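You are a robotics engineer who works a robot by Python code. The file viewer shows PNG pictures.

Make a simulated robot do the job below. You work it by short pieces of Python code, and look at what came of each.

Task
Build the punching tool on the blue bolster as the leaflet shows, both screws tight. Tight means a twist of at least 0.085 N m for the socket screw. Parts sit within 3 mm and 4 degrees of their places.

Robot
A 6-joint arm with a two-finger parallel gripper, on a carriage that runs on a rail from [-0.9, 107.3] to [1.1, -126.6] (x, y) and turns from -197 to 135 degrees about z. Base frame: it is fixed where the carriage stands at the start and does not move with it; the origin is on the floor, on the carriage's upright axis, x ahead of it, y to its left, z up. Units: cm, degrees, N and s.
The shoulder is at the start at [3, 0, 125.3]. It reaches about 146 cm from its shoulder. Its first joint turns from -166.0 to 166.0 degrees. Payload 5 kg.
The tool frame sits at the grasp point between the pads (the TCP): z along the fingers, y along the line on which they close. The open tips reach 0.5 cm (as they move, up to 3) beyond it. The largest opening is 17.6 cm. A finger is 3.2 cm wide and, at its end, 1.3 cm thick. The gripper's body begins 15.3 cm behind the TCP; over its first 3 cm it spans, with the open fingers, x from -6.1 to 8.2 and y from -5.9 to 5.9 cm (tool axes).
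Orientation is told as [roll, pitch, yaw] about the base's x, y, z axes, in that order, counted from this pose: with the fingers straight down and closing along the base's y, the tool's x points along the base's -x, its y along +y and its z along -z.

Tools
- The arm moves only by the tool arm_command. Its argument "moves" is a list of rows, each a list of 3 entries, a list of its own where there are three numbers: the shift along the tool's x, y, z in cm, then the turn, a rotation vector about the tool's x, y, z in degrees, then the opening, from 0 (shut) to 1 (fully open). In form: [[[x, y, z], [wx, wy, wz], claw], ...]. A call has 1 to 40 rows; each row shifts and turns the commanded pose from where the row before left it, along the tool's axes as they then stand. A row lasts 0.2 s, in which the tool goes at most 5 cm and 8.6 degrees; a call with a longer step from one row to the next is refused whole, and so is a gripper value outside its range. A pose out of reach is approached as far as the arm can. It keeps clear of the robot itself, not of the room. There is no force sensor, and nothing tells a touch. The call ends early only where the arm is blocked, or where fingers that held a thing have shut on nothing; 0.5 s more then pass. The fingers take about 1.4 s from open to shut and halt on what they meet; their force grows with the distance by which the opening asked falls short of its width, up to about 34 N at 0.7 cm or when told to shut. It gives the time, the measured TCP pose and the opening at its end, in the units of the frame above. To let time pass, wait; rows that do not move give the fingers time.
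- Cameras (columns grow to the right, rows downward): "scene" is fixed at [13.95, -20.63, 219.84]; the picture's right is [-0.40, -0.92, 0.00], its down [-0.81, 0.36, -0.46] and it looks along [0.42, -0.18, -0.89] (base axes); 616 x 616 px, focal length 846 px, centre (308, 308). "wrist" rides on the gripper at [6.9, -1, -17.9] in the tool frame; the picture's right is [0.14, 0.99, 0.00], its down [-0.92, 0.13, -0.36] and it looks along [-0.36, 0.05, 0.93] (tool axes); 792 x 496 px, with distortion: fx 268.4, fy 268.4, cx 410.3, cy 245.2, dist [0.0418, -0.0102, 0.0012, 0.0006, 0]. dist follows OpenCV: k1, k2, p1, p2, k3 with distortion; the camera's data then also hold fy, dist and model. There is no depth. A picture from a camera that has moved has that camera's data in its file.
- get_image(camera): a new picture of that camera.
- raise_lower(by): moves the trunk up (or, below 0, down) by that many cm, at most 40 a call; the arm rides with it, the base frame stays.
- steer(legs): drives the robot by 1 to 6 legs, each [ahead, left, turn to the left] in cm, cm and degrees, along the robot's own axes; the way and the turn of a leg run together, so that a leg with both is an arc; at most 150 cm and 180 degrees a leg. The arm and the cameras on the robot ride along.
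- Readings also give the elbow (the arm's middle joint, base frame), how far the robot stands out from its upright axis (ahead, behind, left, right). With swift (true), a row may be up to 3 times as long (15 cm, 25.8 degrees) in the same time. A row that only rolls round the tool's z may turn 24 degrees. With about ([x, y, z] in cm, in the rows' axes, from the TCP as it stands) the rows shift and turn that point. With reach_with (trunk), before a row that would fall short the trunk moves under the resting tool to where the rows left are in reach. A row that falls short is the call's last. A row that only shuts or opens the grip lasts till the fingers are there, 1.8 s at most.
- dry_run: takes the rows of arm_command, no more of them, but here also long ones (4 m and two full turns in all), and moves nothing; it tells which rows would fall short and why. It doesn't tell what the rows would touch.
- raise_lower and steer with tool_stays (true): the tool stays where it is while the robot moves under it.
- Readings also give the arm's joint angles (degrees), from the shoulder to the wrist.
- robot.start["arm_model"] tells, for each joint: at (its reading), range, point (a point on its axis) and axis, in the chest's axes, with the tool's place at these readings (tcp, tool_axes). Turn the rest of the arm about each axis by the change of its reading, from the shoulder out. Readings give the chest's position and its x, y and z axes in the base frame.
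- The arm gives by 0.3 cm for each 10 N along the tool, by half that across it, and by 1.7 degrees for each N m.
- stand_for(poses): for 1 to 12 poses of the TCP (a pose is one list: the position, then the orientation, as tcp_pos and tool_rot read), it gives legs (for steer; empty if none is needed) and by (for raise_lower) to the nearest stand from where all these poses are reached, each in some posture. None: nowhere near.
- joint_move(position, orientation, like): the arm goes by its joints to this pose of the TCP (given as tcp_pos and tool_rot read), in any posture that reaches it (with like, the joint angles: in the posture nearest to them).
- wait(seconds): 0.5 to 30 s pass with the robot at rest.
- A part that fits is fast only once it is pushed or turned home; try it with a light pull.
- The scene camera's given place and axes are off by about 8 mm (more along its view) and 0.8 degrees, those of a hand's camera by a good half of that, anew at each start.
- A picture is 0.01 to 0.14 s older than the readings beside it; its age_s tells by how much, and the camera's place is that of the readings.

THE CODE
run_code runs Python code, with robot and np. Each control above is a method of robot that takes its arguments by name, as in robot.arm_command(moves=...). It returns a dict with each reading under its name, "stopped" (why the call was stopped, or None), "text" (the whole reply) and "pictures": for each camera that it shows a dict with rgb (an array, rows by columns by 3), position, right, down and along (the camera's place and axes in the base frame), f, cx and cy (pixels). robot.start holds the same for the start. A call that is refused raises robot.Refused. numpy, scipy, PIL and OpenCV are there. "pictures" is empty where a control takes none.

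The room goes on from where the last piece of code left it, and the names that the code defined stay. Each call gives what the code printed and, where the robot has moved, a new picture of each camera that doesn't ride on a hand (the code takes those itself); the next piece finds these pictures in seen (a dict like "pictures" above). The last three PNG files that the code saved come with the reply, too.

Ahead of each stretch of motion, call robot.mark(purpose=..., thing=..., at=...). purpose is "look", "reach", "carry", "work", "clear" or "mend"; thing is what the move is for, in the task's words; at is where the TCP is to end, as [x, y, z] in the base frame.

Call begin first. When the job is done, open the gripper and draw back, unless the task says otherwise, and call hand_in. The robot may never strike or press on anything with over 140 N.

Request:
begin()

```text
The code runs in /workdir/runs/start0.
t: 0.0
tcp_pos: [12.44, -64.7, 109.13]
tool_rot: [0.0, 0.0, 0.0]
gripper_width: 17.59
joint angles: [81.7, 29.7, 0.0, 117.3, 0.0, 32.9, -81.7]
elbow: [8.21, -35.74, 179.44]
trunk travel left (down, up): [-22.0, 13.0]
robot x, y, heading: [0.11, -0.56, 0.1]
stands out: [24.7, 24.7, 130.5, 149.8]
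chest position: [-0.01, 0.03, 125.33]
chest axes: [[1.0, 0.0, 0.0], [0.0, 1.0, 0.0], [0.0, 0.0, 1.0]]
at 0 s; pictures: scene
```

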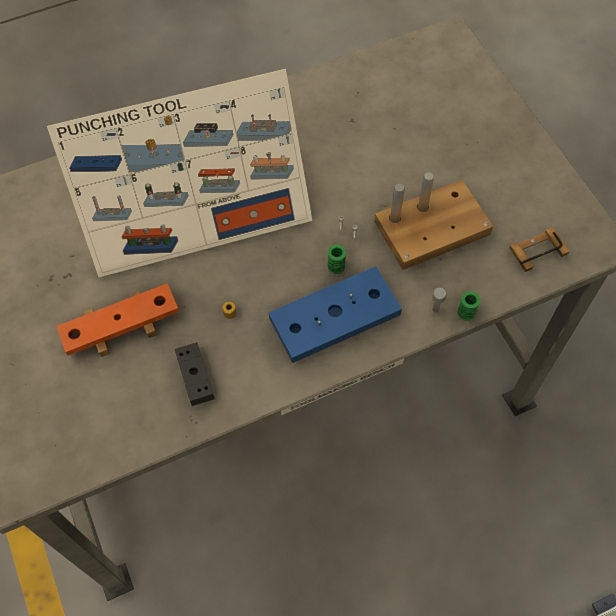

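```python
import cv2, json
from PIL import Image
print({k:v for k,v in robot.start.items() if k not in('pictures',)})
s=robot.get_image(camera='scene')['pictures']['scene']
print({k:v for k,v in s.items() if k!='rgb'})
w=robot.get_image(camera='wrist')['pictures']['wrist']
print({k:v for k,v in w.items() if k!='rgb'})
def crop(im,x0,y0,x1,y1,k,name):
    a=np.asarray(im)[y0:y1,x0:x1]
    Image.fromarray(cv2.resize(a,None,fx=k,fy=k,interpolation=cv2.INTER_CUBIC)).save(name)
crop(s['rgb'],40,60,320,285,5,'a.png')
crop(s['rgb'],260,160,590,370,4,'b.png')
Image.fromarray(w['rgb']).save('w.png')
```

```text
{'stopped': None, 'text': 't: 0.0\ntcp_pos: [12.44, -64.7, 109.13]\ntool_rot: [0.0, 0.0, 0.0]\ngripper_width: 17.59\njoint angles: [81.7, 29.7, 0.0, 117.3, 0.0, 32.9, -81.7]\nelbow: [8.21, -35.74, 179.44]\ntrunk travel left (down, up): [-22.0, 13.0]\nrobot x, y, heading: [0.11, -0.56, 0.1]\nstands out: [24.7, 24.7, 130.5, 149.8]\nchest position: [-0.01, 0.03, 125.33]\nchest axes: [[1.0, 0.0, 0.0], [0.0, 1.0, 0.0], [0.0, 0.0, 1.0]]', 't': 0.0, 'tcp_pos': [12.44, -64.7, 109.13], 'tool_rot': [0.0, 0.0, 0.0], 'gripper_width': 17.59, 'joint angles': [81.7, 29.7, 0.0, 117.3, 0.0, 32.9, -81.7], 'elbow': [8.21, -35.74, 179.44], 'trunk travel left (down, up)': [-22.0, 13.0], 'robot x, y, heading': [0.11, -0.56, 0.1], 'stands out': [24.7, 24.7, 130.5, 149.8], 'chest position': [-0.01, 0.03, 125.33], 'chest axes': [[1.0, 0.0, 0.0], [0.0, 1.0, 0.0], [0.0, 0.0, 1.0]], 'arm_model': {'at': [81.73, 29.74, 0.0, 117.34, -0.01, 32.92, -81.73], 'range': [[-164.0, 164.0], [-84.0, 118.0], [0.0, 0.0], [2.0, 147.0], [-164.0, 164.0], [-115.0, 115.0], [-172.0, 172.0]], 'point': [[3.0, 0.0, -17.8], [3.0, 0.0, 0.0], [4.39, -9.57, 16.92], [8.2, -35.76, 54.17], [9.92, -47.59, 43.98], [12.42, -64.8, 17.13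], [12.42, -64.8, 10.13]], 'axis': [[0.0, 0.0, -1.0], [0.9896, 0.1438, 0.0], [0.0, 0.0, 0.0], [0.9896, 0.1438, 0.0], [0.0782, -0.5378, -0.8394], [0.9896, 0.1439, -0.0001], [0.0, 0.0, -1.0]], 'slides': [False, False, False, False, False, False, False], 'tcp': [12.42, -64.8, -16.17], 'tool_axes': [[-1.0, -0.0001, 0.0], [-0.0001, 1.0, 0.0], [0.0, 0.0, -1.0]]}}
{'position': array([ 13.95, -20.63, 219.84]), 'right': array([-0.4005, -0.9163,  0.    ]), 'down': array([-0.8127,  0.3552, -0.4619]), 'along': array([ 0.4232, -0.185 , -0.8869]), 'f': 846.2, 'cx': 308.0, 'cy': 308.0, 'age_s': 0.035}
{'position': array([  5.57, -65.82, 127.01]), 'right': array([-1.379e-01,  9.905e-01,  3.000e-04]), 'down': array([0.9228, 0.1284, 0.3634]), 'along': array([ 0.3599,  0.0504, -0.9316]), 'f': 268.4, 'cx': 410.3, 'cy': 245.2, 'fy': 268.4, 'dist': array([ 0.0418, -0.0102,  0.0012,  0.0006,  0.    ]), 'model': 'radial', 'age_s': 0.052}
at 0 s; pictures: a.png, b.png, w.png
```

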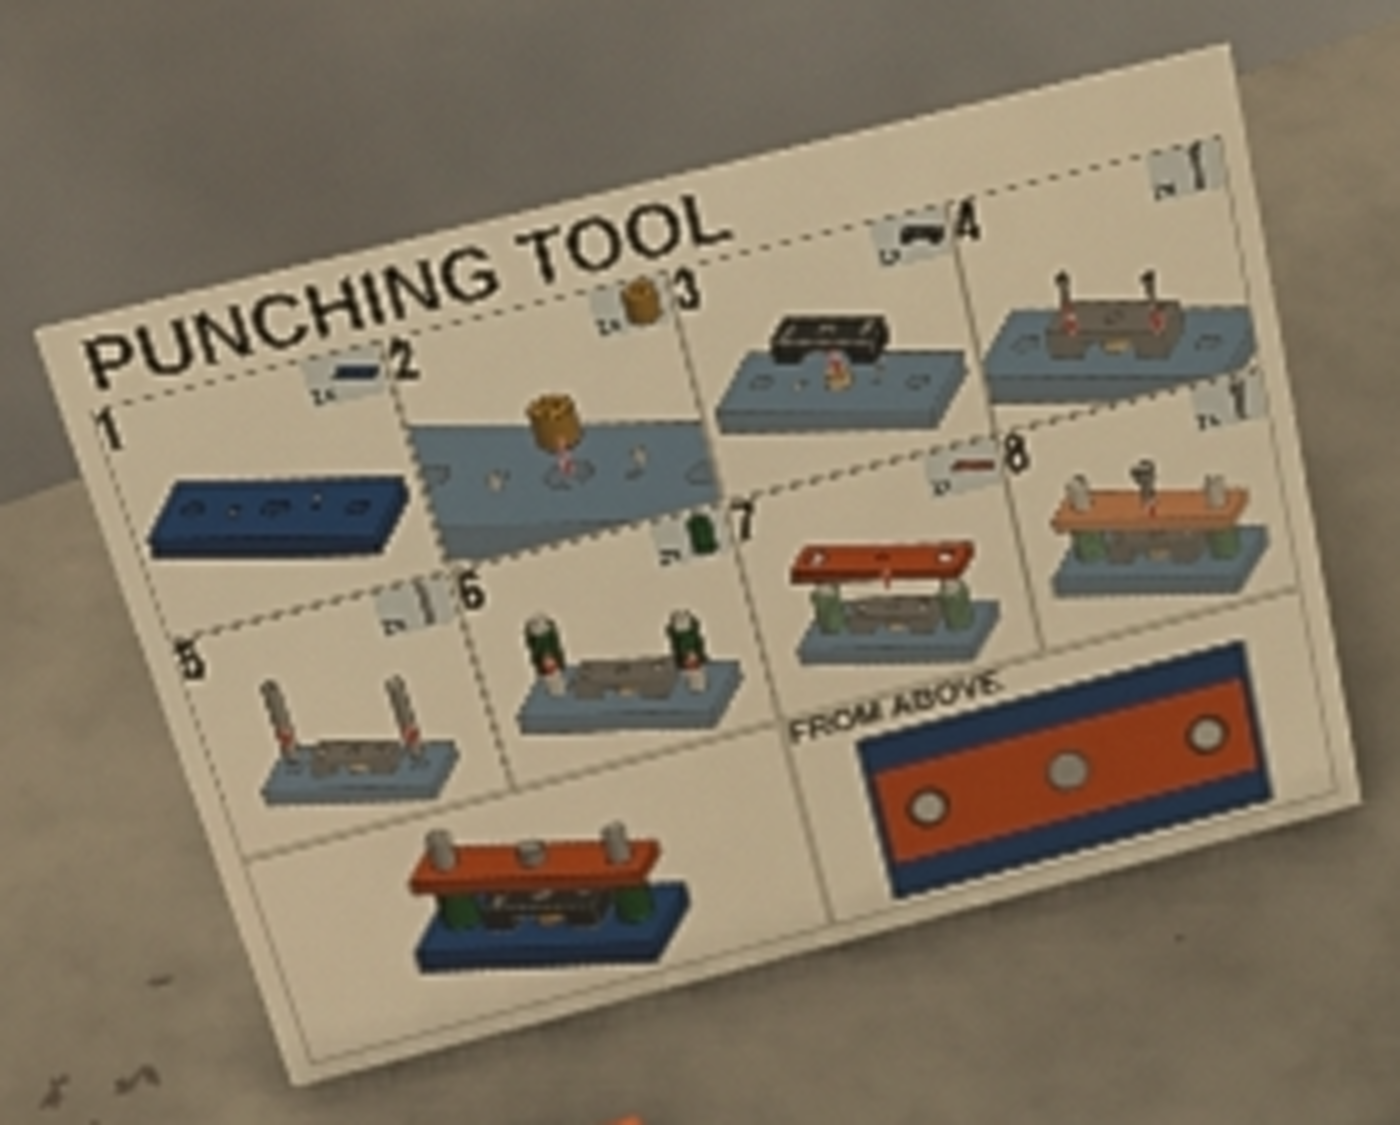

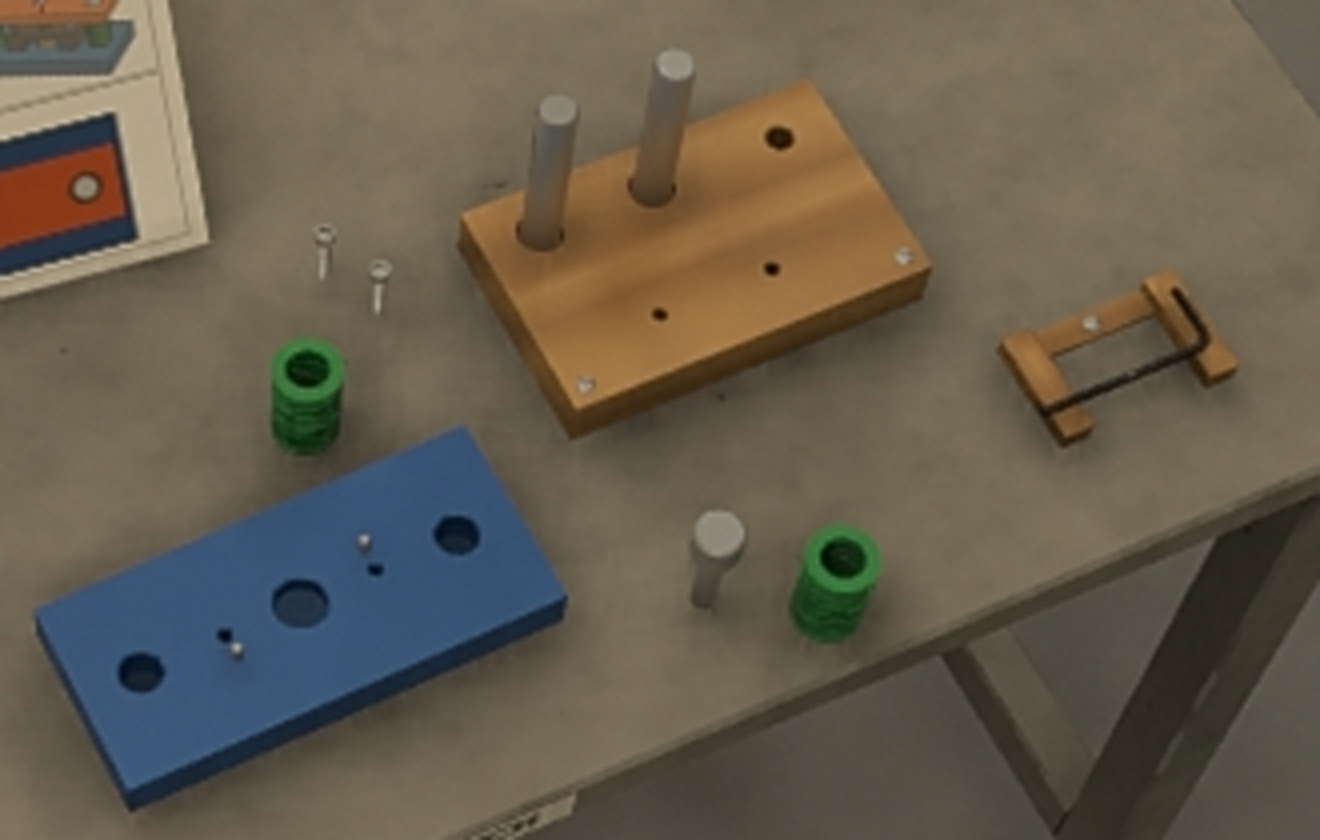

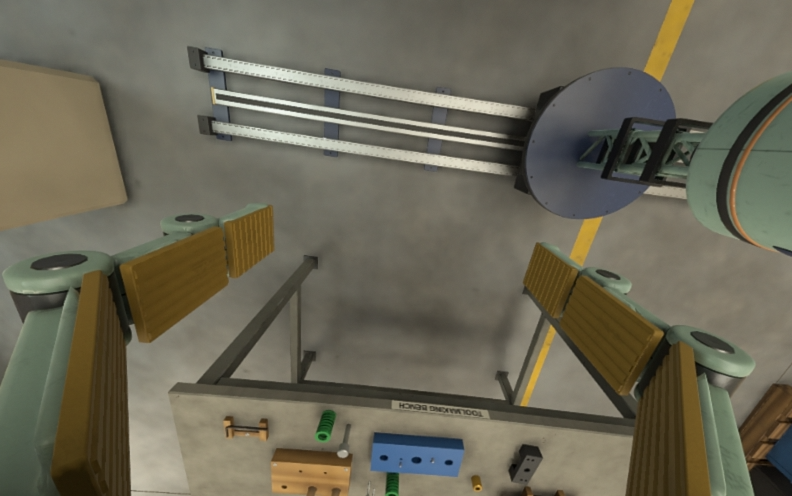

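```python
def grab(cam,n=1):
    ps=[robot.get_image(camera=cam)['pictures'][cam] for i in range(n)]
    p=dict(ps[-1]); p['rgb']=np.clip(np.mean([q['rgb'].astype(float) for q in ps],0)+.5,0,255).astype(np.uint8)
    return p
S0=grab('scene',10); W0=grab('wrist',10)
print(np.abs(S0['rgb'].astype(float)-s['rgb']).mean())
crop(S0['rgb'],40,270,260,420,6,'a.png')
crop(S0['rgb'],255,200,415,370,7,'b.png')
crop(W0['rgb'][::-1,::-1],220,0,590,110,4,'w.png')
```

```text
0.5982195564176084
at 0 s; pictures: a.png, b.png, w.png
```

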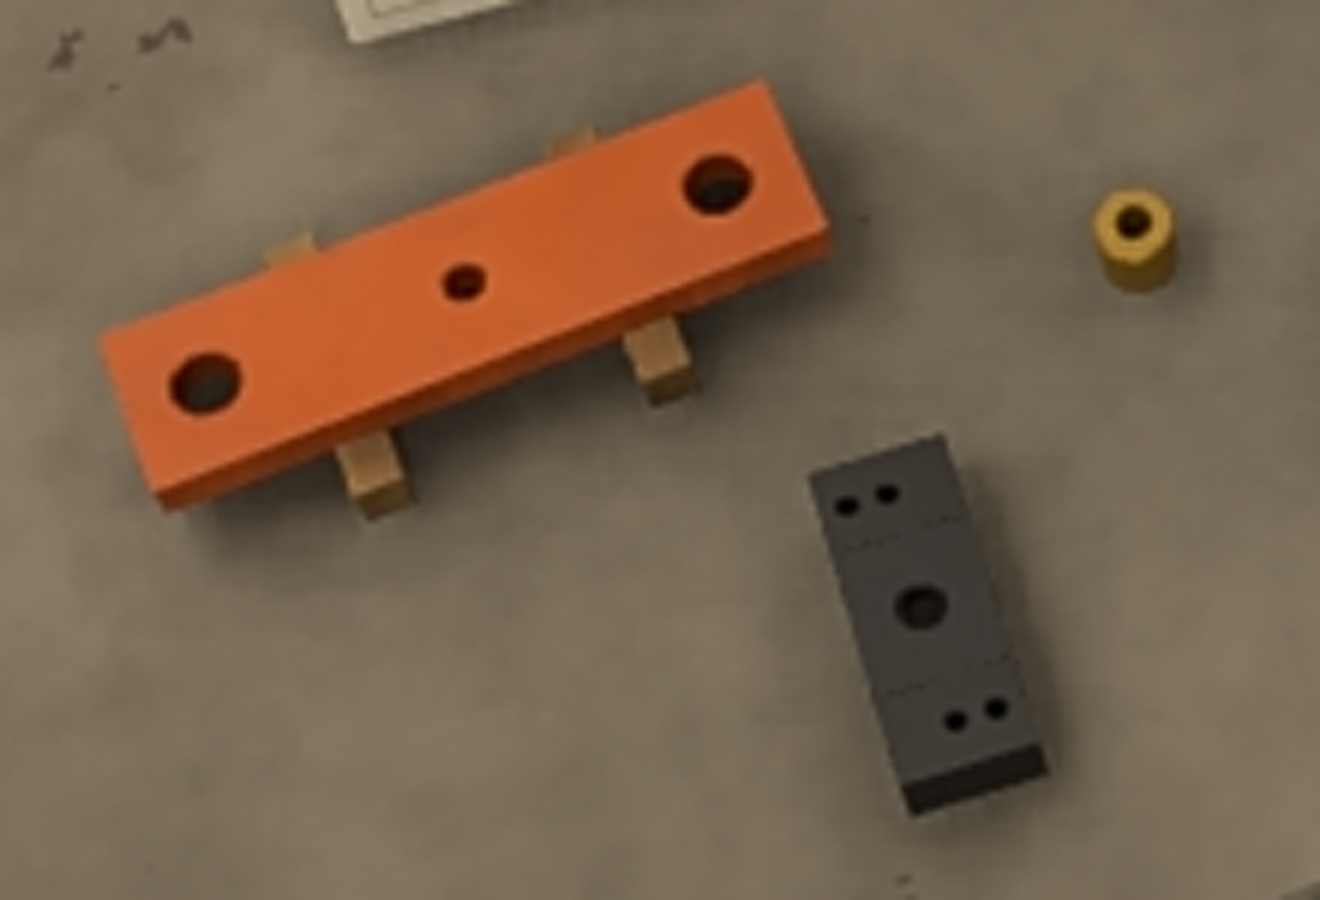

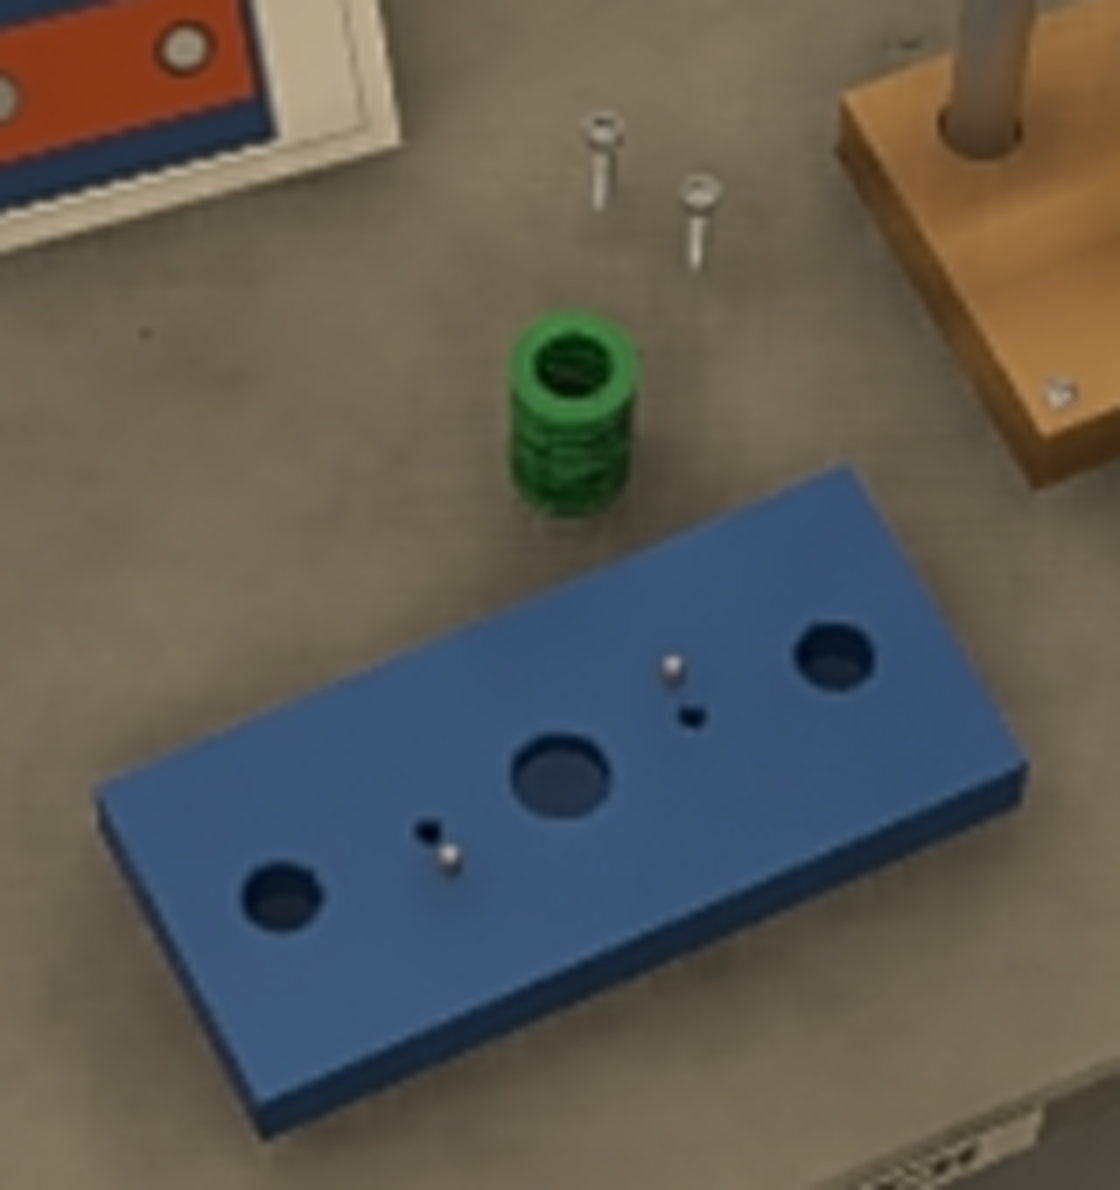

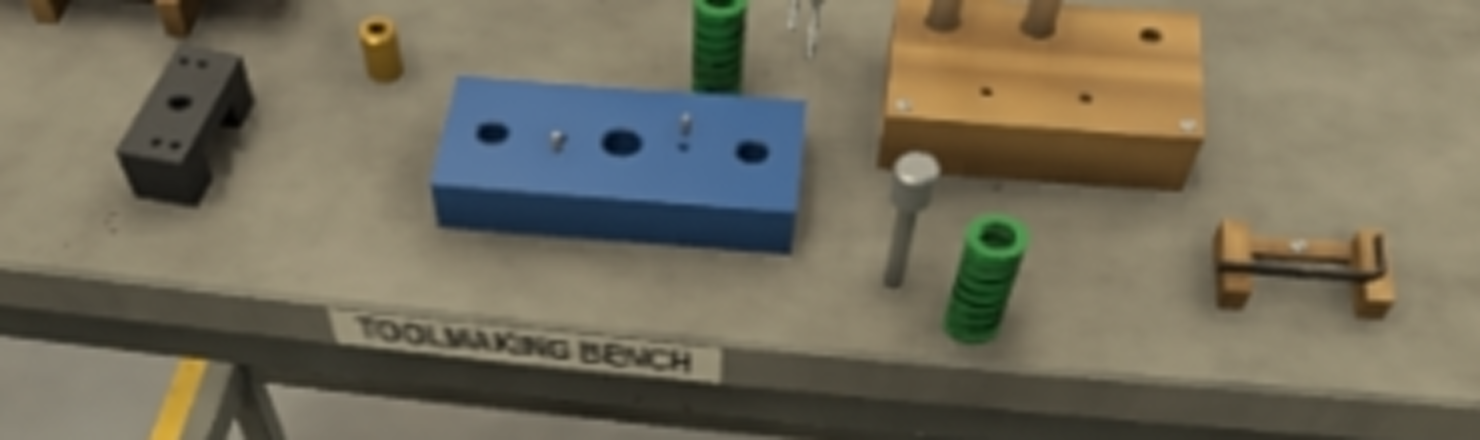

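```python
from scipy.spatial.transform import Rotation as Rot
from scipy.optimize import least_squares
np.set_printoptions(precision=3,suppress=True,linewidth=160)
def camR(p): 
    M=np.array([p['right'],p['down'],p['along']]).T
    u,_,vt=np.linalg.svd(M); return u@vt
def Kof(p): return np.array([[p['f'],0,p['cx']],[0,p.get('fy',p['f']),p['cy']],[0,0,1.]])
def ray(p,uv):
    d=p.get('dist',np.zeros(5))
    xy=cv2.undistortPointsIter(np.array([[uv]],float),Kof(p),np.array(d,float),None,None,(3,50,1e-9))[0,0]
    r=camR(p)@np.array([xy[0],xy[1],1]); return np.array(p['position'],float),r/np.linalg.norm(r)
def proj(p,P):
    P=np.atleast_2d(np.array(P,float)); Q=(P-p['position'])@camR(p)
    return cv2.projectPoints(Q,np.zeros(3),np.zeros(3),Kof(p),np.array(p.get('dist',np.zeros(5)),float))[0][:,0]
def onz(p,uv,z):
    o,r=ray(p,uv); return o+r*(z-o[2])/r[2]
def tri(obs):
    A=np.zeros((3,3));b=np.zeros(3)
    for p,uv in obs:
        o,r=ray(p,uv);M=np.eye(3)-np.outer(r,r);A+=M;b+=M@o
    X=np.linalg.solve(A,b)
    return X,[np.round(proj(p,X)[0]-uv,1) for p,uv in obs]
def cw(x,y): return (791-(220+(x+.5)/4-.5),495-((y+.5)/4-.5))
def cb(x,y): return (255+(x+.5)/7-.5,200+(y+.5)/7-.5)
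def ca(x,y): return (40+(x+.5)/6-.5,270+(y+.5)/6-.5)
def c4(x,y): return (260+(x+.5)/4-.5,160+(y+.5)/4-.5)
pts={'bL':(cb(282,897),cw(492,132)),'bC':(cb(561,775),cw(621,142)),'bR':(cb(835,656),cw(752,151)),
'b_fl':(cb(97,793),cw(458,76)),'b_fr':(cb(848,463),cw(806,101)),'b_nr':(cb(1028,762),cw(797,211)),'b_nl':(cb(258,1104),cw(432,183)),
'b_nr_bot':(cb(1022,803),cw(791,252)),'b_nl_bot':(cb(265,1140),cw(439,226)),
'die':(ca(1133,222),cw(377,28)),'strip':(ca(920,606),cw(179,102)),'punch':(c4(719,535),cw(917,166)),'punchbot':(c4(703,600),cw(893,284)),'spr2':(c4(843,556),cw(997,235)),
'woodhole':(c4(779,137),cw(1150,35)),'wh1':(c4(659,314),cw(986,92)),'wh2':(c4(771,268),cw(1085,98)),'keyend':(c4(1043,410),cw(1222,265)),'keybend':(c4(1203,346),cw(1383,273)),'keyshort':(c4(1177,290),cw(1378,235)),'scr2bot':(cb(695,268),cw(811,52))}
for k,(a,b) in pts.items(): print(k,*tri([(S0,a),(W0,b)]))
```

```text
bL [ 76.661 -45.938  83.665] [array([ 2.4, -3.3]), array([ 2.6, -1.8])]
bC [ 76.876 -53.885  83.742] [array([ 2.3, -2.8]), array([ 2.4, -1.6])]
bR [ 77.081 -61.85   83.834] [array([ 2.3, -2.4]), array([ 2.4, -1.4])]
b_fl [ 81.408 -42.819  83.643] [array([ 2.7, -3.7]), array([ 2.8, -2.1])]
b_fr [ 82.206 -64.688  83.77 ] [array([ 2.2, -2.1]), array([ 2.2, -1.2])]
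b_nr [ 72.209 -65.029  83.889] [array([ 2.2, -2.2]), array([ 2.3, -1.3])]
b_nl [ 71.679 -43.168  83.595] [array([ 2.6, -3.9]), array([ 2.9, -2.1])]
b_nr_bot [ 72.133 -65.021  81.641] [array([ 2., -2.]), array([ 2.1, -1.1])]
b_nl_bot [ 71.614 -43.237  81.269] [array([ 2.3, -3.5]), array([ 2.5, -1.8])]
die [ 85.678 -36.664  83.384] [array([ 2.6, -3.9]), array([ 2.7, -2.1])]
strip [ 76.412 -26.371  83.504] [array([ 2.4, -4.6]), array([ 2.9, -2.4])]
punch [ 70.443 -71.213  87.856] [array([ 2.2, -1.8]), array([ 2.3, -1.1])]
punchbot [ 70.423 -71.33   81.535] [array([ 2. , -1.7]), array([ 2. , -0.9])]
spr2 [ 67.767 -76.134  86.548] [array([ 1.5, -1.2]), array([ 1.6, -0.7])]
woodhole [ 90.259 -85.471  84.287] [array([ 2. , -1.3]), array([ 2. , -0.8])]
wh1 [ 83.646 -75.536  84.242] [array([ 2.1, -1.6]), array([ 2.1, -1. ])]
wh2 [ 83.728 -81.514  84.31 ] [array([ 1.9, -1.3]), array([ 2. , -0.8])]
keyend [ 72.214 -89.928  83.035] [array([ 1.6, -0.9]), array([ 1.7, -0.5])]
keybend [ 72.073 -98.571  83.34 ] [array([ 2.1, -0.9]), array([ 2.2, -0.5])]
keyshort [ 75.238 -98.797  83.395] [array([ 0.9, -0.4]), array([ 1. , -0.2])]
scr2bot [ 90.59  -64.378  81.729] [array([ 2.9, -2.7]), array([ 2.8, -1.6])]
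at 0 s; pictures: none, as the robot has not moved
```

```python
ZT=81.2
for k,uv,z in [('leaf bl',(99,277),ZT),('leaf br',(312,220),ZT),('scr1bot',cb(598,208),ZT),('scr2bot',cb(695,268),ZT),('spr1',cb(573,366),86.5),('orC',ca(464,282),85.5),('orL',ca(205,383),85.5),('orR',ca(717,184),85.5),('pil1',c4(541,232),84.3),('pil2',c4(653,188),84.3),('st1',ca(887,493),83.5),('st2',ca(955,720),83.5)]:
    print(k,onz(S0,uv,z))
def height(p,uv,xy):
    o,r=ray(p,uv); t=np.dot(np.array(xy[:2])-o[:2],r[:2])/np.dot(r[:2],r[:2]); return o+t*r
print(height(S0,cb(603,125),onz(S0,cb(598,205),ZT)), height(S0,c4(558,110),onz(S0,c4(541,232),84.3)))
crop(W0['rgb'],150,180,300,300,8,'a.png')
crop(W0['rgb'],500,220,650,340,8,'b.png')
# rectified leaflet
src=np.float32([[47,125.5],[285.5,68.5],[312,220],[99,277]])
H=cv2.getPerspectiveTransform(src,np.float32([[0,0],[1680,0],[1680,1188],[0,1188]]))
L=cv2.warpPerspective(S0['rgb'],H,(1680,1188),flags=cv2.INTER_LANCZOS4)
Image.fromarray(L).save('w.png')
print(robot.stand_for(poses=[[77,-54,86,0,0,0],[88,-17,86,0,0,90],[72,-95,86,0,0,90],[90,-79,105,0,0,0]])['text'])
```

```text
leaf bl [101.9  -16.12  81.2 ]
leaf br [ 97.549 -58.024  81.2  ]
scr1bot [ 93.405 -62.14   81.2  ]
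scr2bot [ 90.551 -63.775  81.2  ]
spr1 [ 86.156 -57.901  86.5  ]
orC [ 90.101 -16.785  85.5  ]
orL [89.96 -8.8  85.5 ]
orR [ 90.221 -24.739  85.5  ]
pil1 [ 89.828 -71.928  84.3  ]
pil2 [ 89.938 -77.993  84.3  ]
st1 [ 79.556 -26.028  83.5  ]
st2 [ 71.998 -25.38   83.5  ]
[ 93.494 -62.183  85.186] [ 89.902 -71.819  94.176]
legs: [[0.38, -44.17, 0.0]]
by: 0.0
at 0 s; pictures: scene, a.png, b.png, w.png
```

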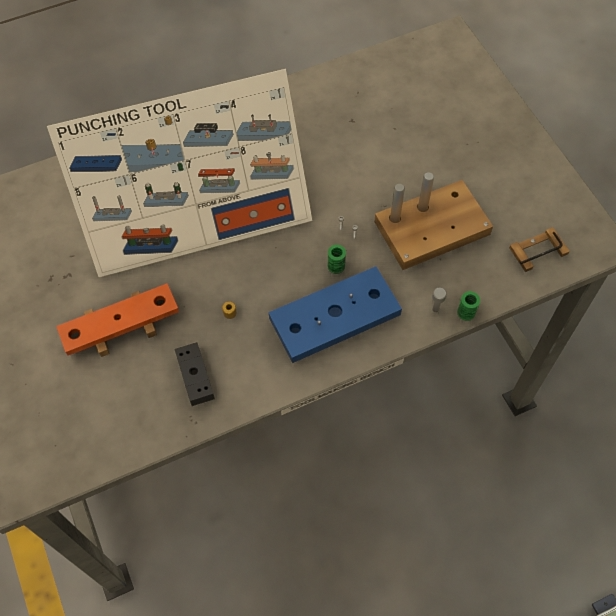

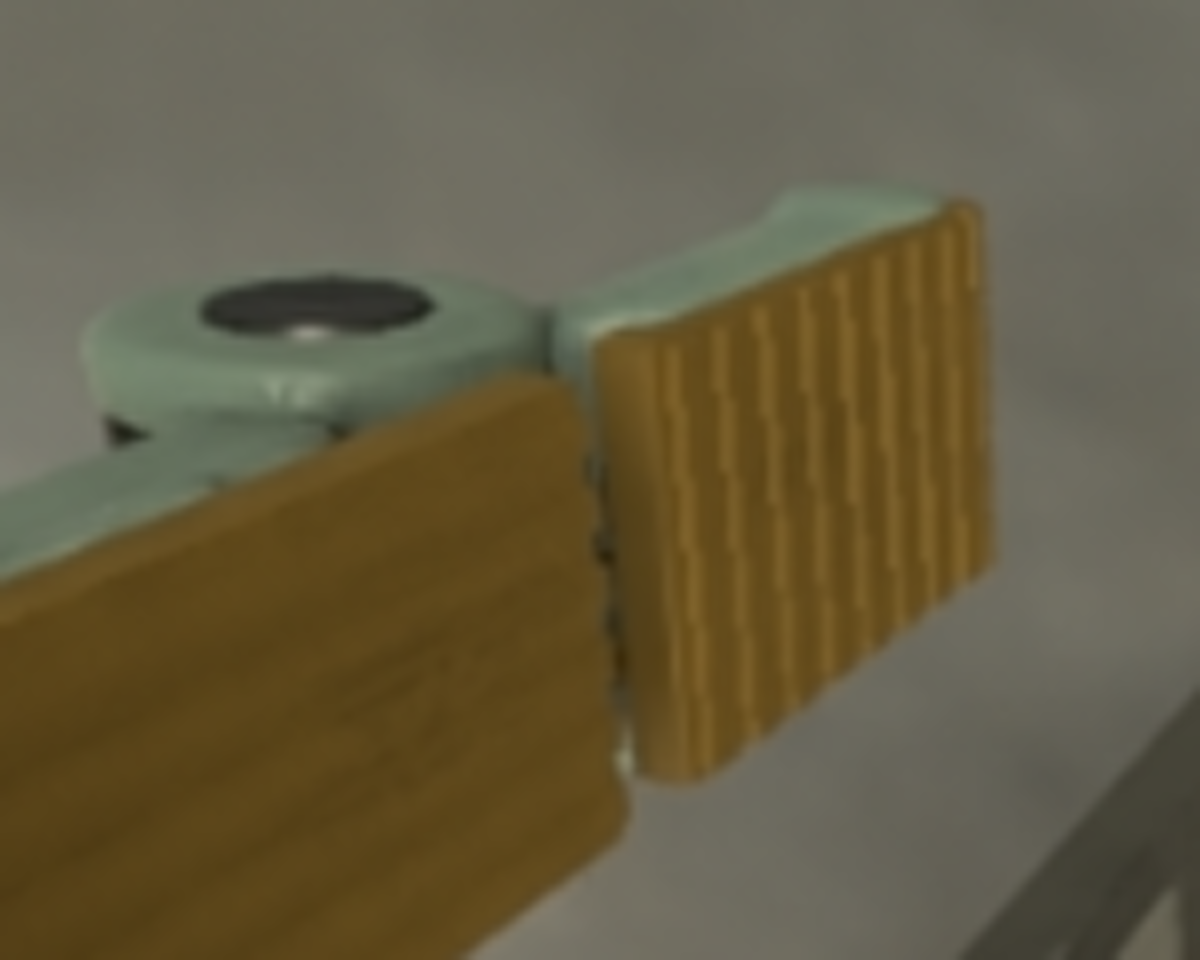

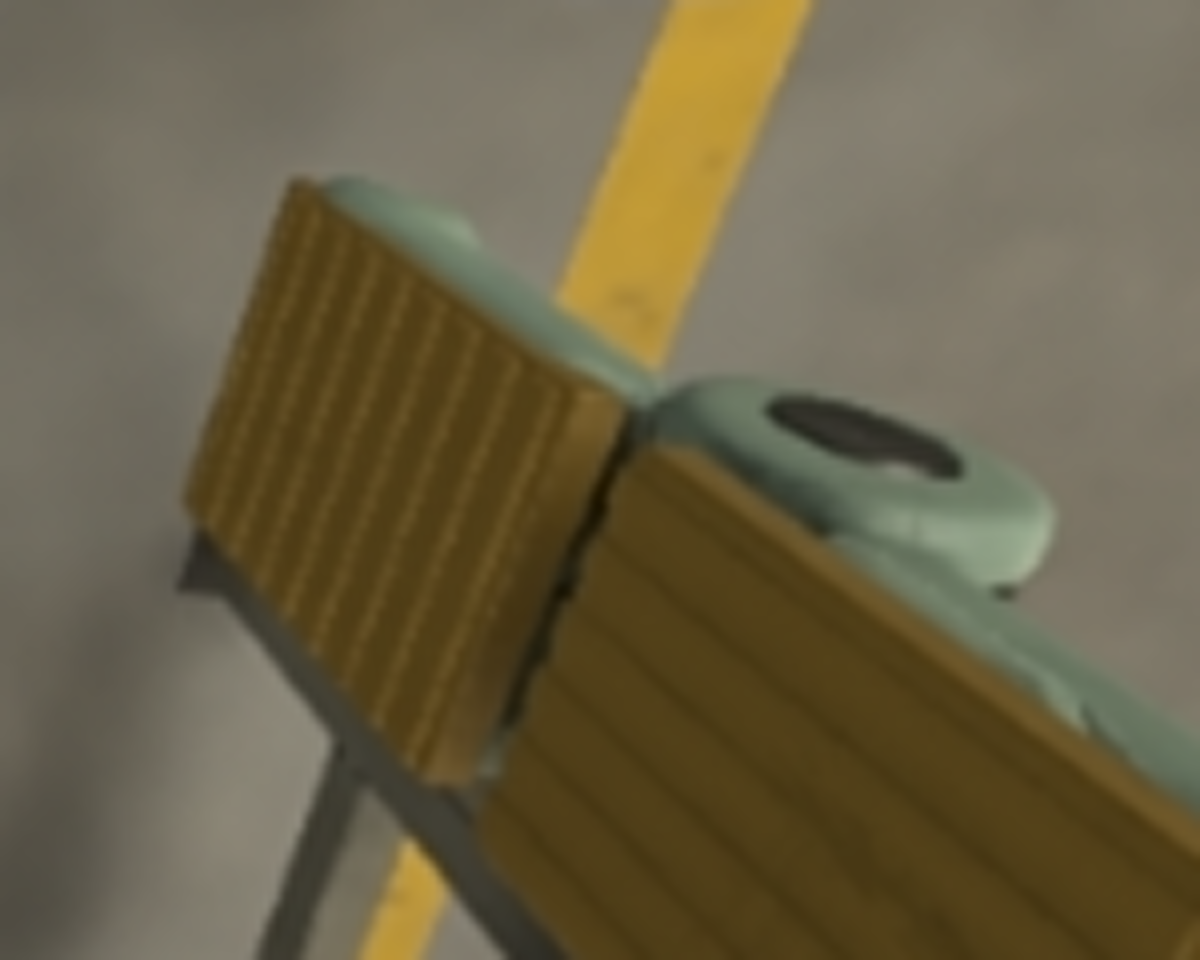

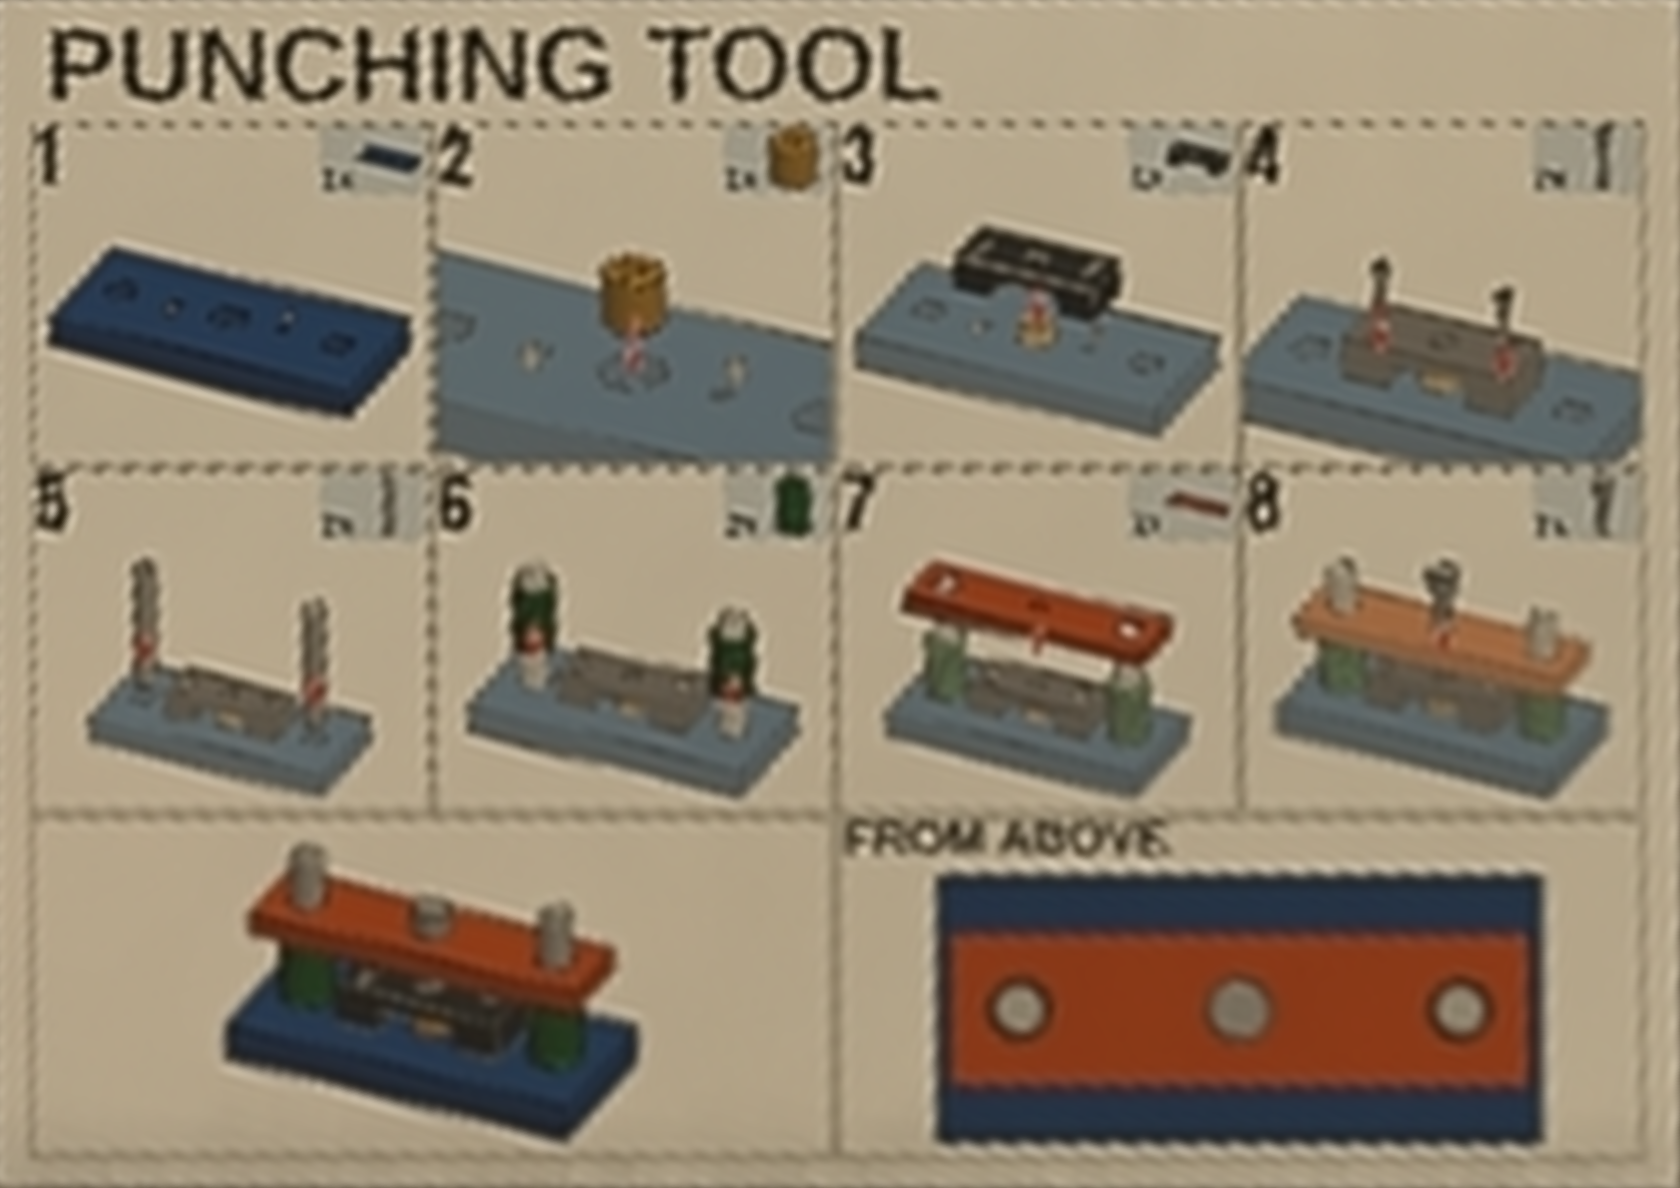

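```python
R0=np.diag([-1.,1,-1]); WMAX=17.6
def Rof(rpy): return Rot.from_euler('xyz',rpy,degrees=True).as_matrix()@R0
def rpyof(R): return Rot.from_matrix(R@R0.T).as_euler('xyz',degrees=True)
class St: pass
st=St(); st.p=np.array(robot.start['tcp_pos'],float); st.e=np.zeros(3); st.w=WMAX; st.last=robot.start
def show(r):
    print('t',r['t'],'pos',r['tcp_pos'],'rot',r['tool_rot'],'w',r['gripper_width'],'j',r['joint angles'],'stop',r['stopped'],'| cmd',st.p,st.e,'err',np.array(r['tcp_pos'])-st.p)
def mkrows(poses):
    p=st.p.copy();R=Rof(st.e);rows=[]
    for q,e,w in poses:
        R2=Rof(e)
        rows.append([[float(v) for v in R.T@(np.array(q)-p)],[float(v) for v in Rot.from_matrix(R.T@R2).as_rotvec(degrees=True)],float(np.clip(w/WMAX,0,1))])
        p=np.array(q,float);R=R2
    return rows
def plan(wps):
    # wps: (pos, yaw or rpy, width, step)
    p=st.p.copy();e=st.e.copy();w=st.w;out=[]
    for wp in wps:
        q,e2,w2,step=(list(wp)+[None]*4)[:4]
        q=p if q is None else np.array(q,float)
        e2=e if e2 is None else (np.array([0,0,e2],float) if np.isscalar(e2) else np.array(e2,float))
        w2=w if w2 is None else w2; step=step or 4.0
        d=np.linalg.norm(q-p); a=np.linalg.norm(e2-e)
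        amax=23 if (d<1e-9 and np.allclose(e2[:2],0) and np.allclose(e[:2],0)) else 8.2
        n=max(1,int(np.ceil(d/step-1e-9)),int(np.ceil(a/amax)))
        for i in range(1,n+1): out.append((p+(q-p)*i/n,e+(e2-e)*i/n,w2))
        p,e,w=q,e2,w2
    return out
def run(poses,quiet=False):
    for i in range(0,len(poses),40):
        ch=poses[i:i+40]
        r=robot.arm_command(moves=mkrows(ch))
        st.p=np.array(ch[-1][0],float);st.e=np.array(ch[-1][1],float);st.w=ch[-1][2];st.last=r
        if r['stopped']:
            print('STOPPED',r['text']); st.p=np.array(r['tcp_pos'],float); st.e=np.array(r['tool_rot'],float); break
    if not quiet: show(r)
    return r
def go(*wps,**k): return run(plan(wps),**k)
V={}
def look(name,n=6,k=2):
    p=grab('wrist',n); p['read']={a:st.last[a] for a in('tcp_pos','tool_rot','gripper_width','joint angles')}; p['cmd']=(st.p.copy(),st.e.copy()); V[name]=p
    if k: crop(p['rgb'],0,0,792,496,k,'w.png')
    return p
W0['read']={a:robot.start[a] for a in('tcp_pos','tool_rot','gripper_width','joint angles')}; V['w0']=W0
robot.mark(purpose='reach',thing='brass die',at=[85.5,-36.5,86])
r=go(([70,-62,104],0,WMAX,4.5))
print(r['text'], r['pictures'].keys())
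r=robot.steer(legs=[[0.5,-60,0]],tool_stays=True); st.last=r; print(r['text'])
look('w1')
```

```text
t 3.2 pos [69.98, -61.96, 103.76] rot [0.0, 0.3, 0.0] w 17.59 j [42.7, 49.7, 0.0, 80.3, -0.3, 50.2, -42.5] stop None | cmd [ 70. -62. 104.] [0. 0. 0.] err [-0.02  0.04 -0.24]
t: 3.2
tcp_pos: [69.98, -61.96, 103.76]
tool_rot: [0.0, 0.3, 0.0]
gripper_width: 17.59
joint angles: [42.7, 49.7, 0.0, 80.3, -0.3, 50.2, -42.5]
elbow: [41.65, -35.6, 163.79]
joints allow a turn about the tool's z of: [210.0, -130.0]
trunk travel left (down, up): [-22.0, 13.0]
robot x, y, heading: [0.12, -0.56, 0.1]
stands out: [77.3, 24.7, 130.5, 149.8]
chest position: [0.0, 0.03, 125.34]
chest axes: [[1.0, -0.0001, 0.0], [0.0001, 1.0, 0.0], [0.0, 0.0, 1.0]] dict_keys([])
t: 15.7
tcp_pos: [69.93, -62.51, 103.76]
tool_rot: [0.0, 0.0, -0.2]
gripper_width: 17.59
joint angles: [1.8, 34.3, 0.0, 117.5, -0.1, 28.2, -1.7]
elbow: [43.78, -61.38, 176.43]
trunk travel left (down, up): [-22.0, 13.0]
robot x, y, heading: [0.29, -60.32, 0.1]
stands out: [75.6, 24.7, 190.8, 89.5]
chest position: [0.39, -60.22, 125.26]
chest axes: [[1.0, -0.0023, 0.0002], [0.0023, 1.0, -0.0001], [-0.0002, 0.0001, 1.0]]
at 16 s; pictures: scene, w.png
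```

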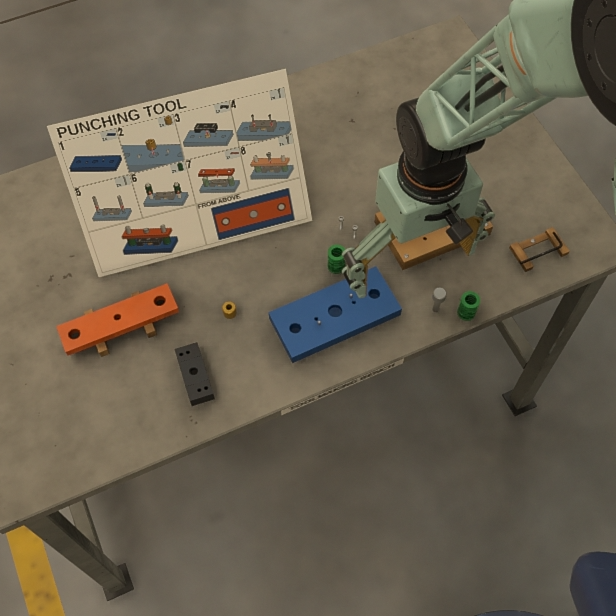

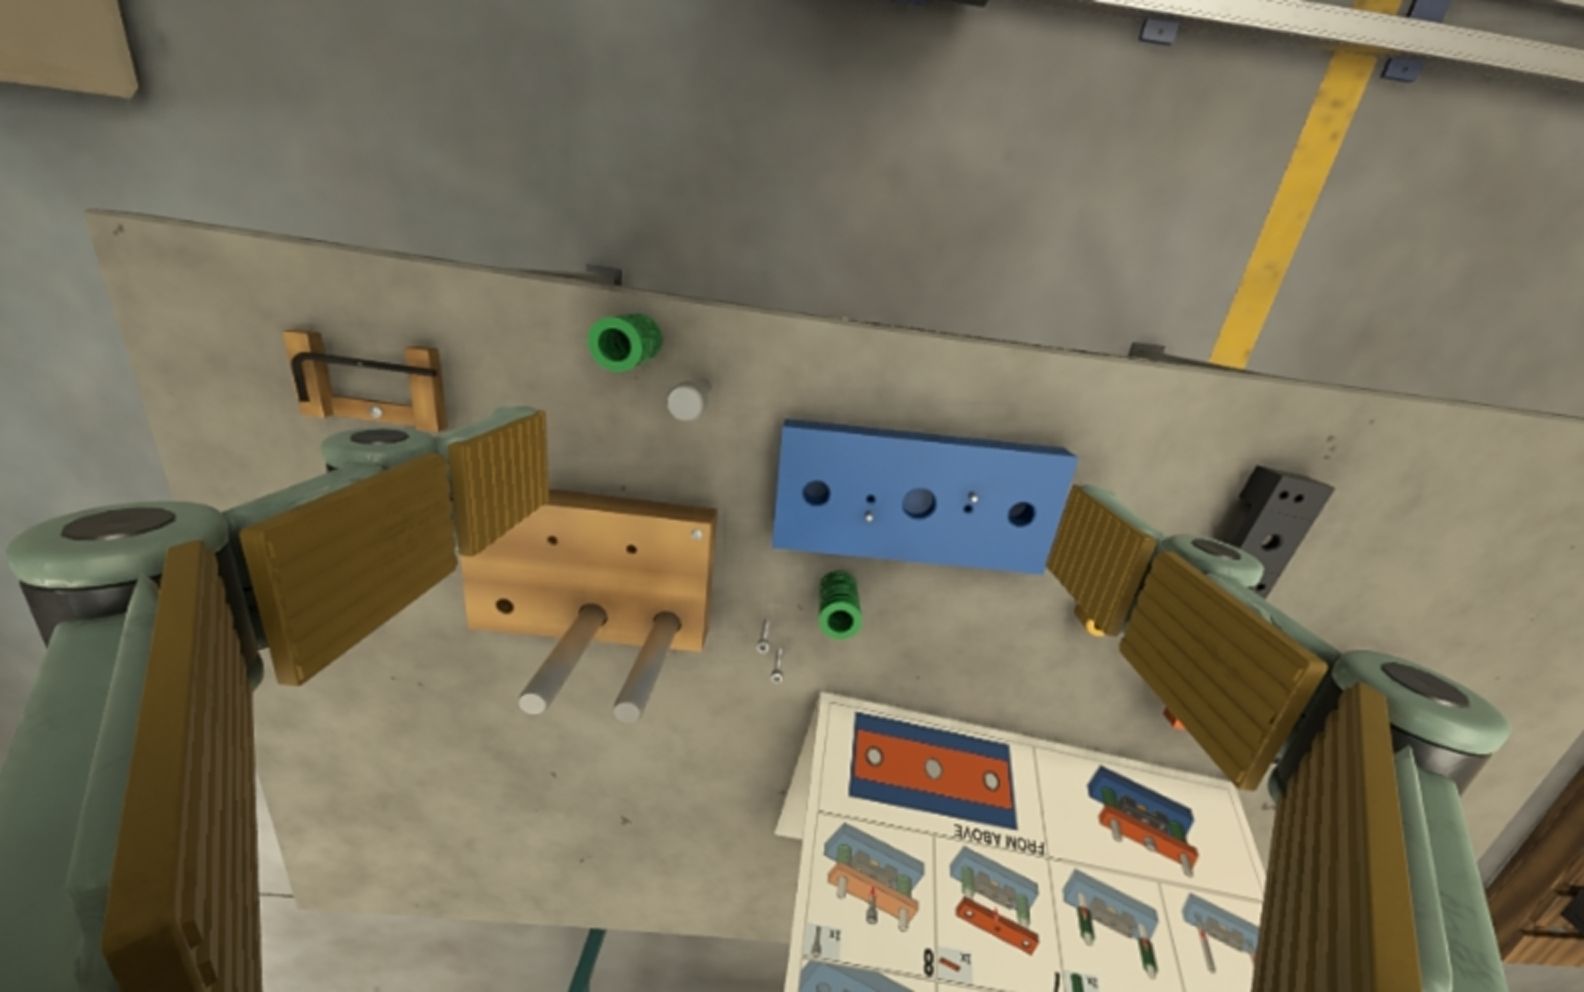

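```python
S1=grab('scene',6)
st.p=np.array(r['tcp_pos'],float); st.e=np.array(r['tool_rot'],float)
r=go(([78.5,-51,93],0,WMAX,4))
look('w2');
```

```text
t 17.2 pos [78.59, -50.98, 92.91] rot [-0.4, 0.5, 0.0] w 17.59 j [-7.4, 47.3, 0.0, 105.9, -0.7, 27.4, 8.1] stop None | cmd [ 78.5 -51.   93. ] [0. 0. 0.] err [ 0.09  0.02 -0.09]
at 17 s; pictures: scene, w.png
```

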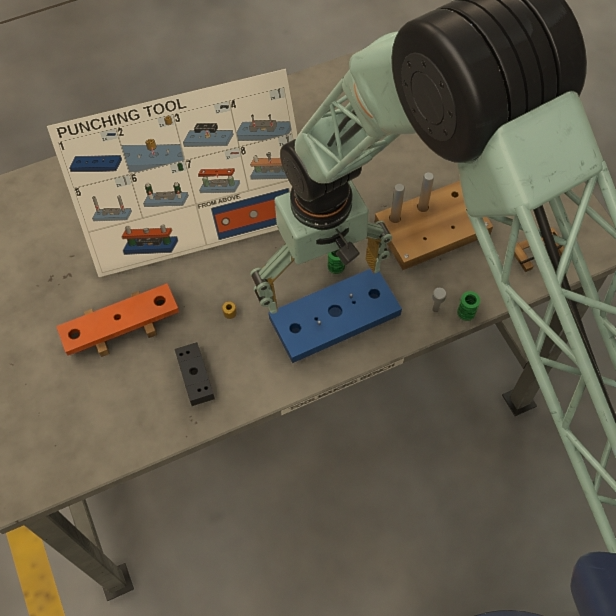

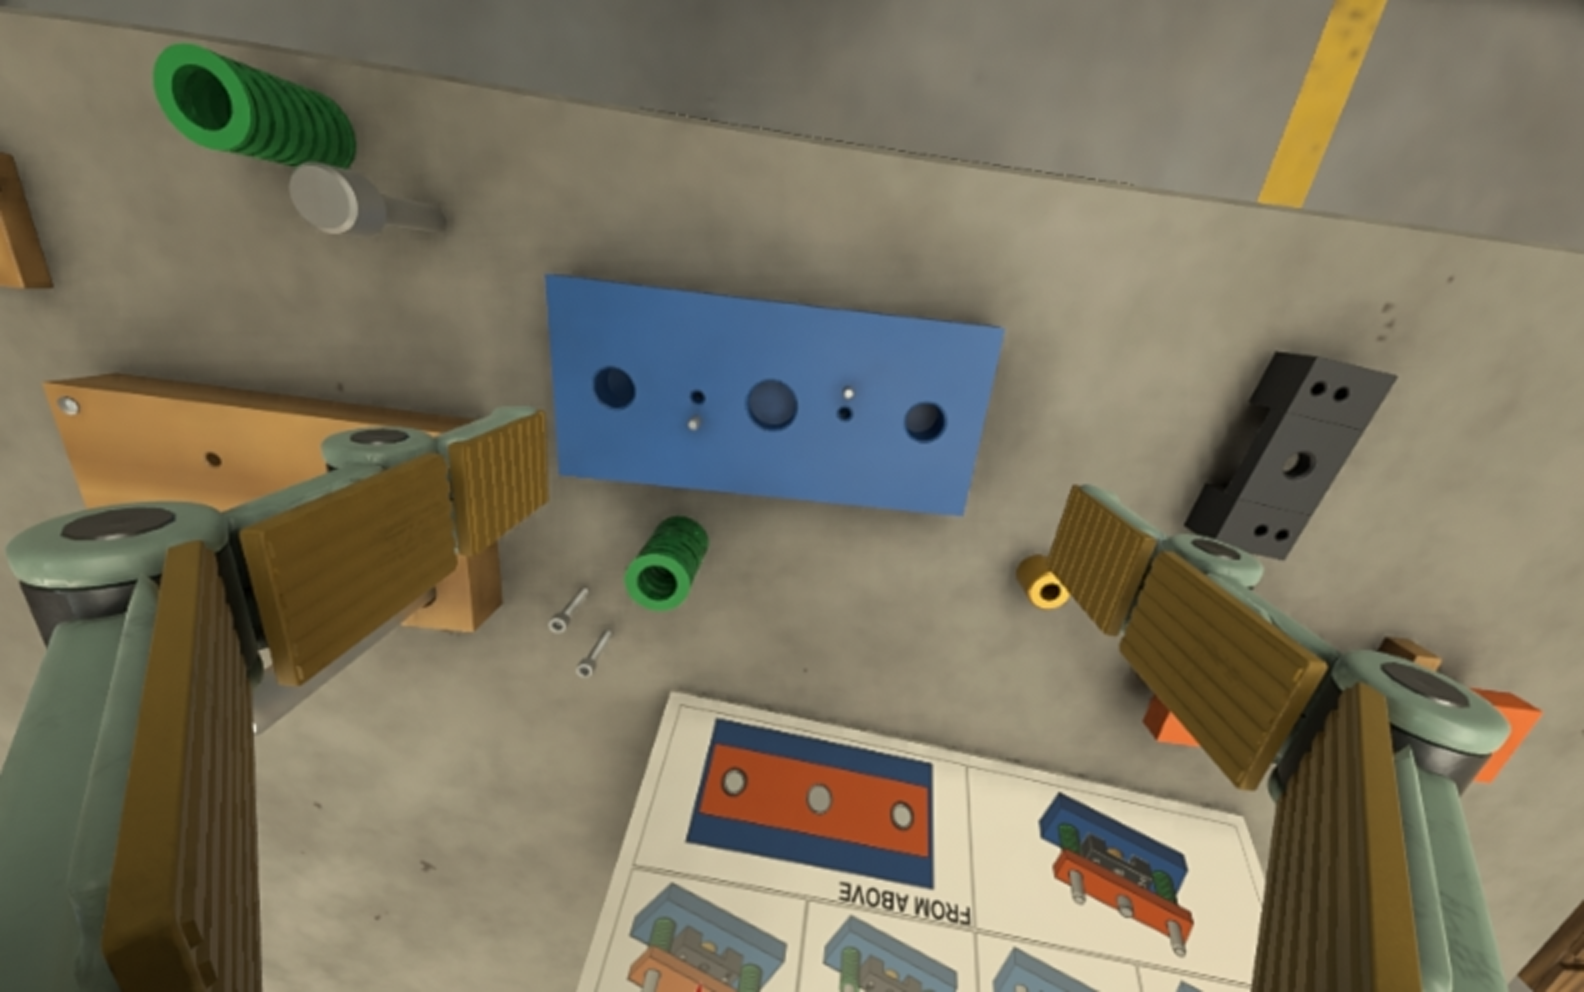

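```python
S2=grab('scene',6)
print(onz(V['w2'],(524.5,295.5),83.4))
r=go(([85.3,-36.6,90.5],0,4.5,3))
look('w3');
```

```text
[ 86.526 -36.576  83.4  ]
t 18.9 pos [85.18, -36.53, 90.56] rot [-0.6, 0.1, -0.1] w 4.44 j [-16.5, 53.8, 0.0, 91.7, -0.9, 34.8, 17.2] stop None | cmd [ 85.3 -36.6  90.5] [0. 0. 0.] err [-0.12  0.07  0.06]
at 19 s; pictures: scene, w.png
```

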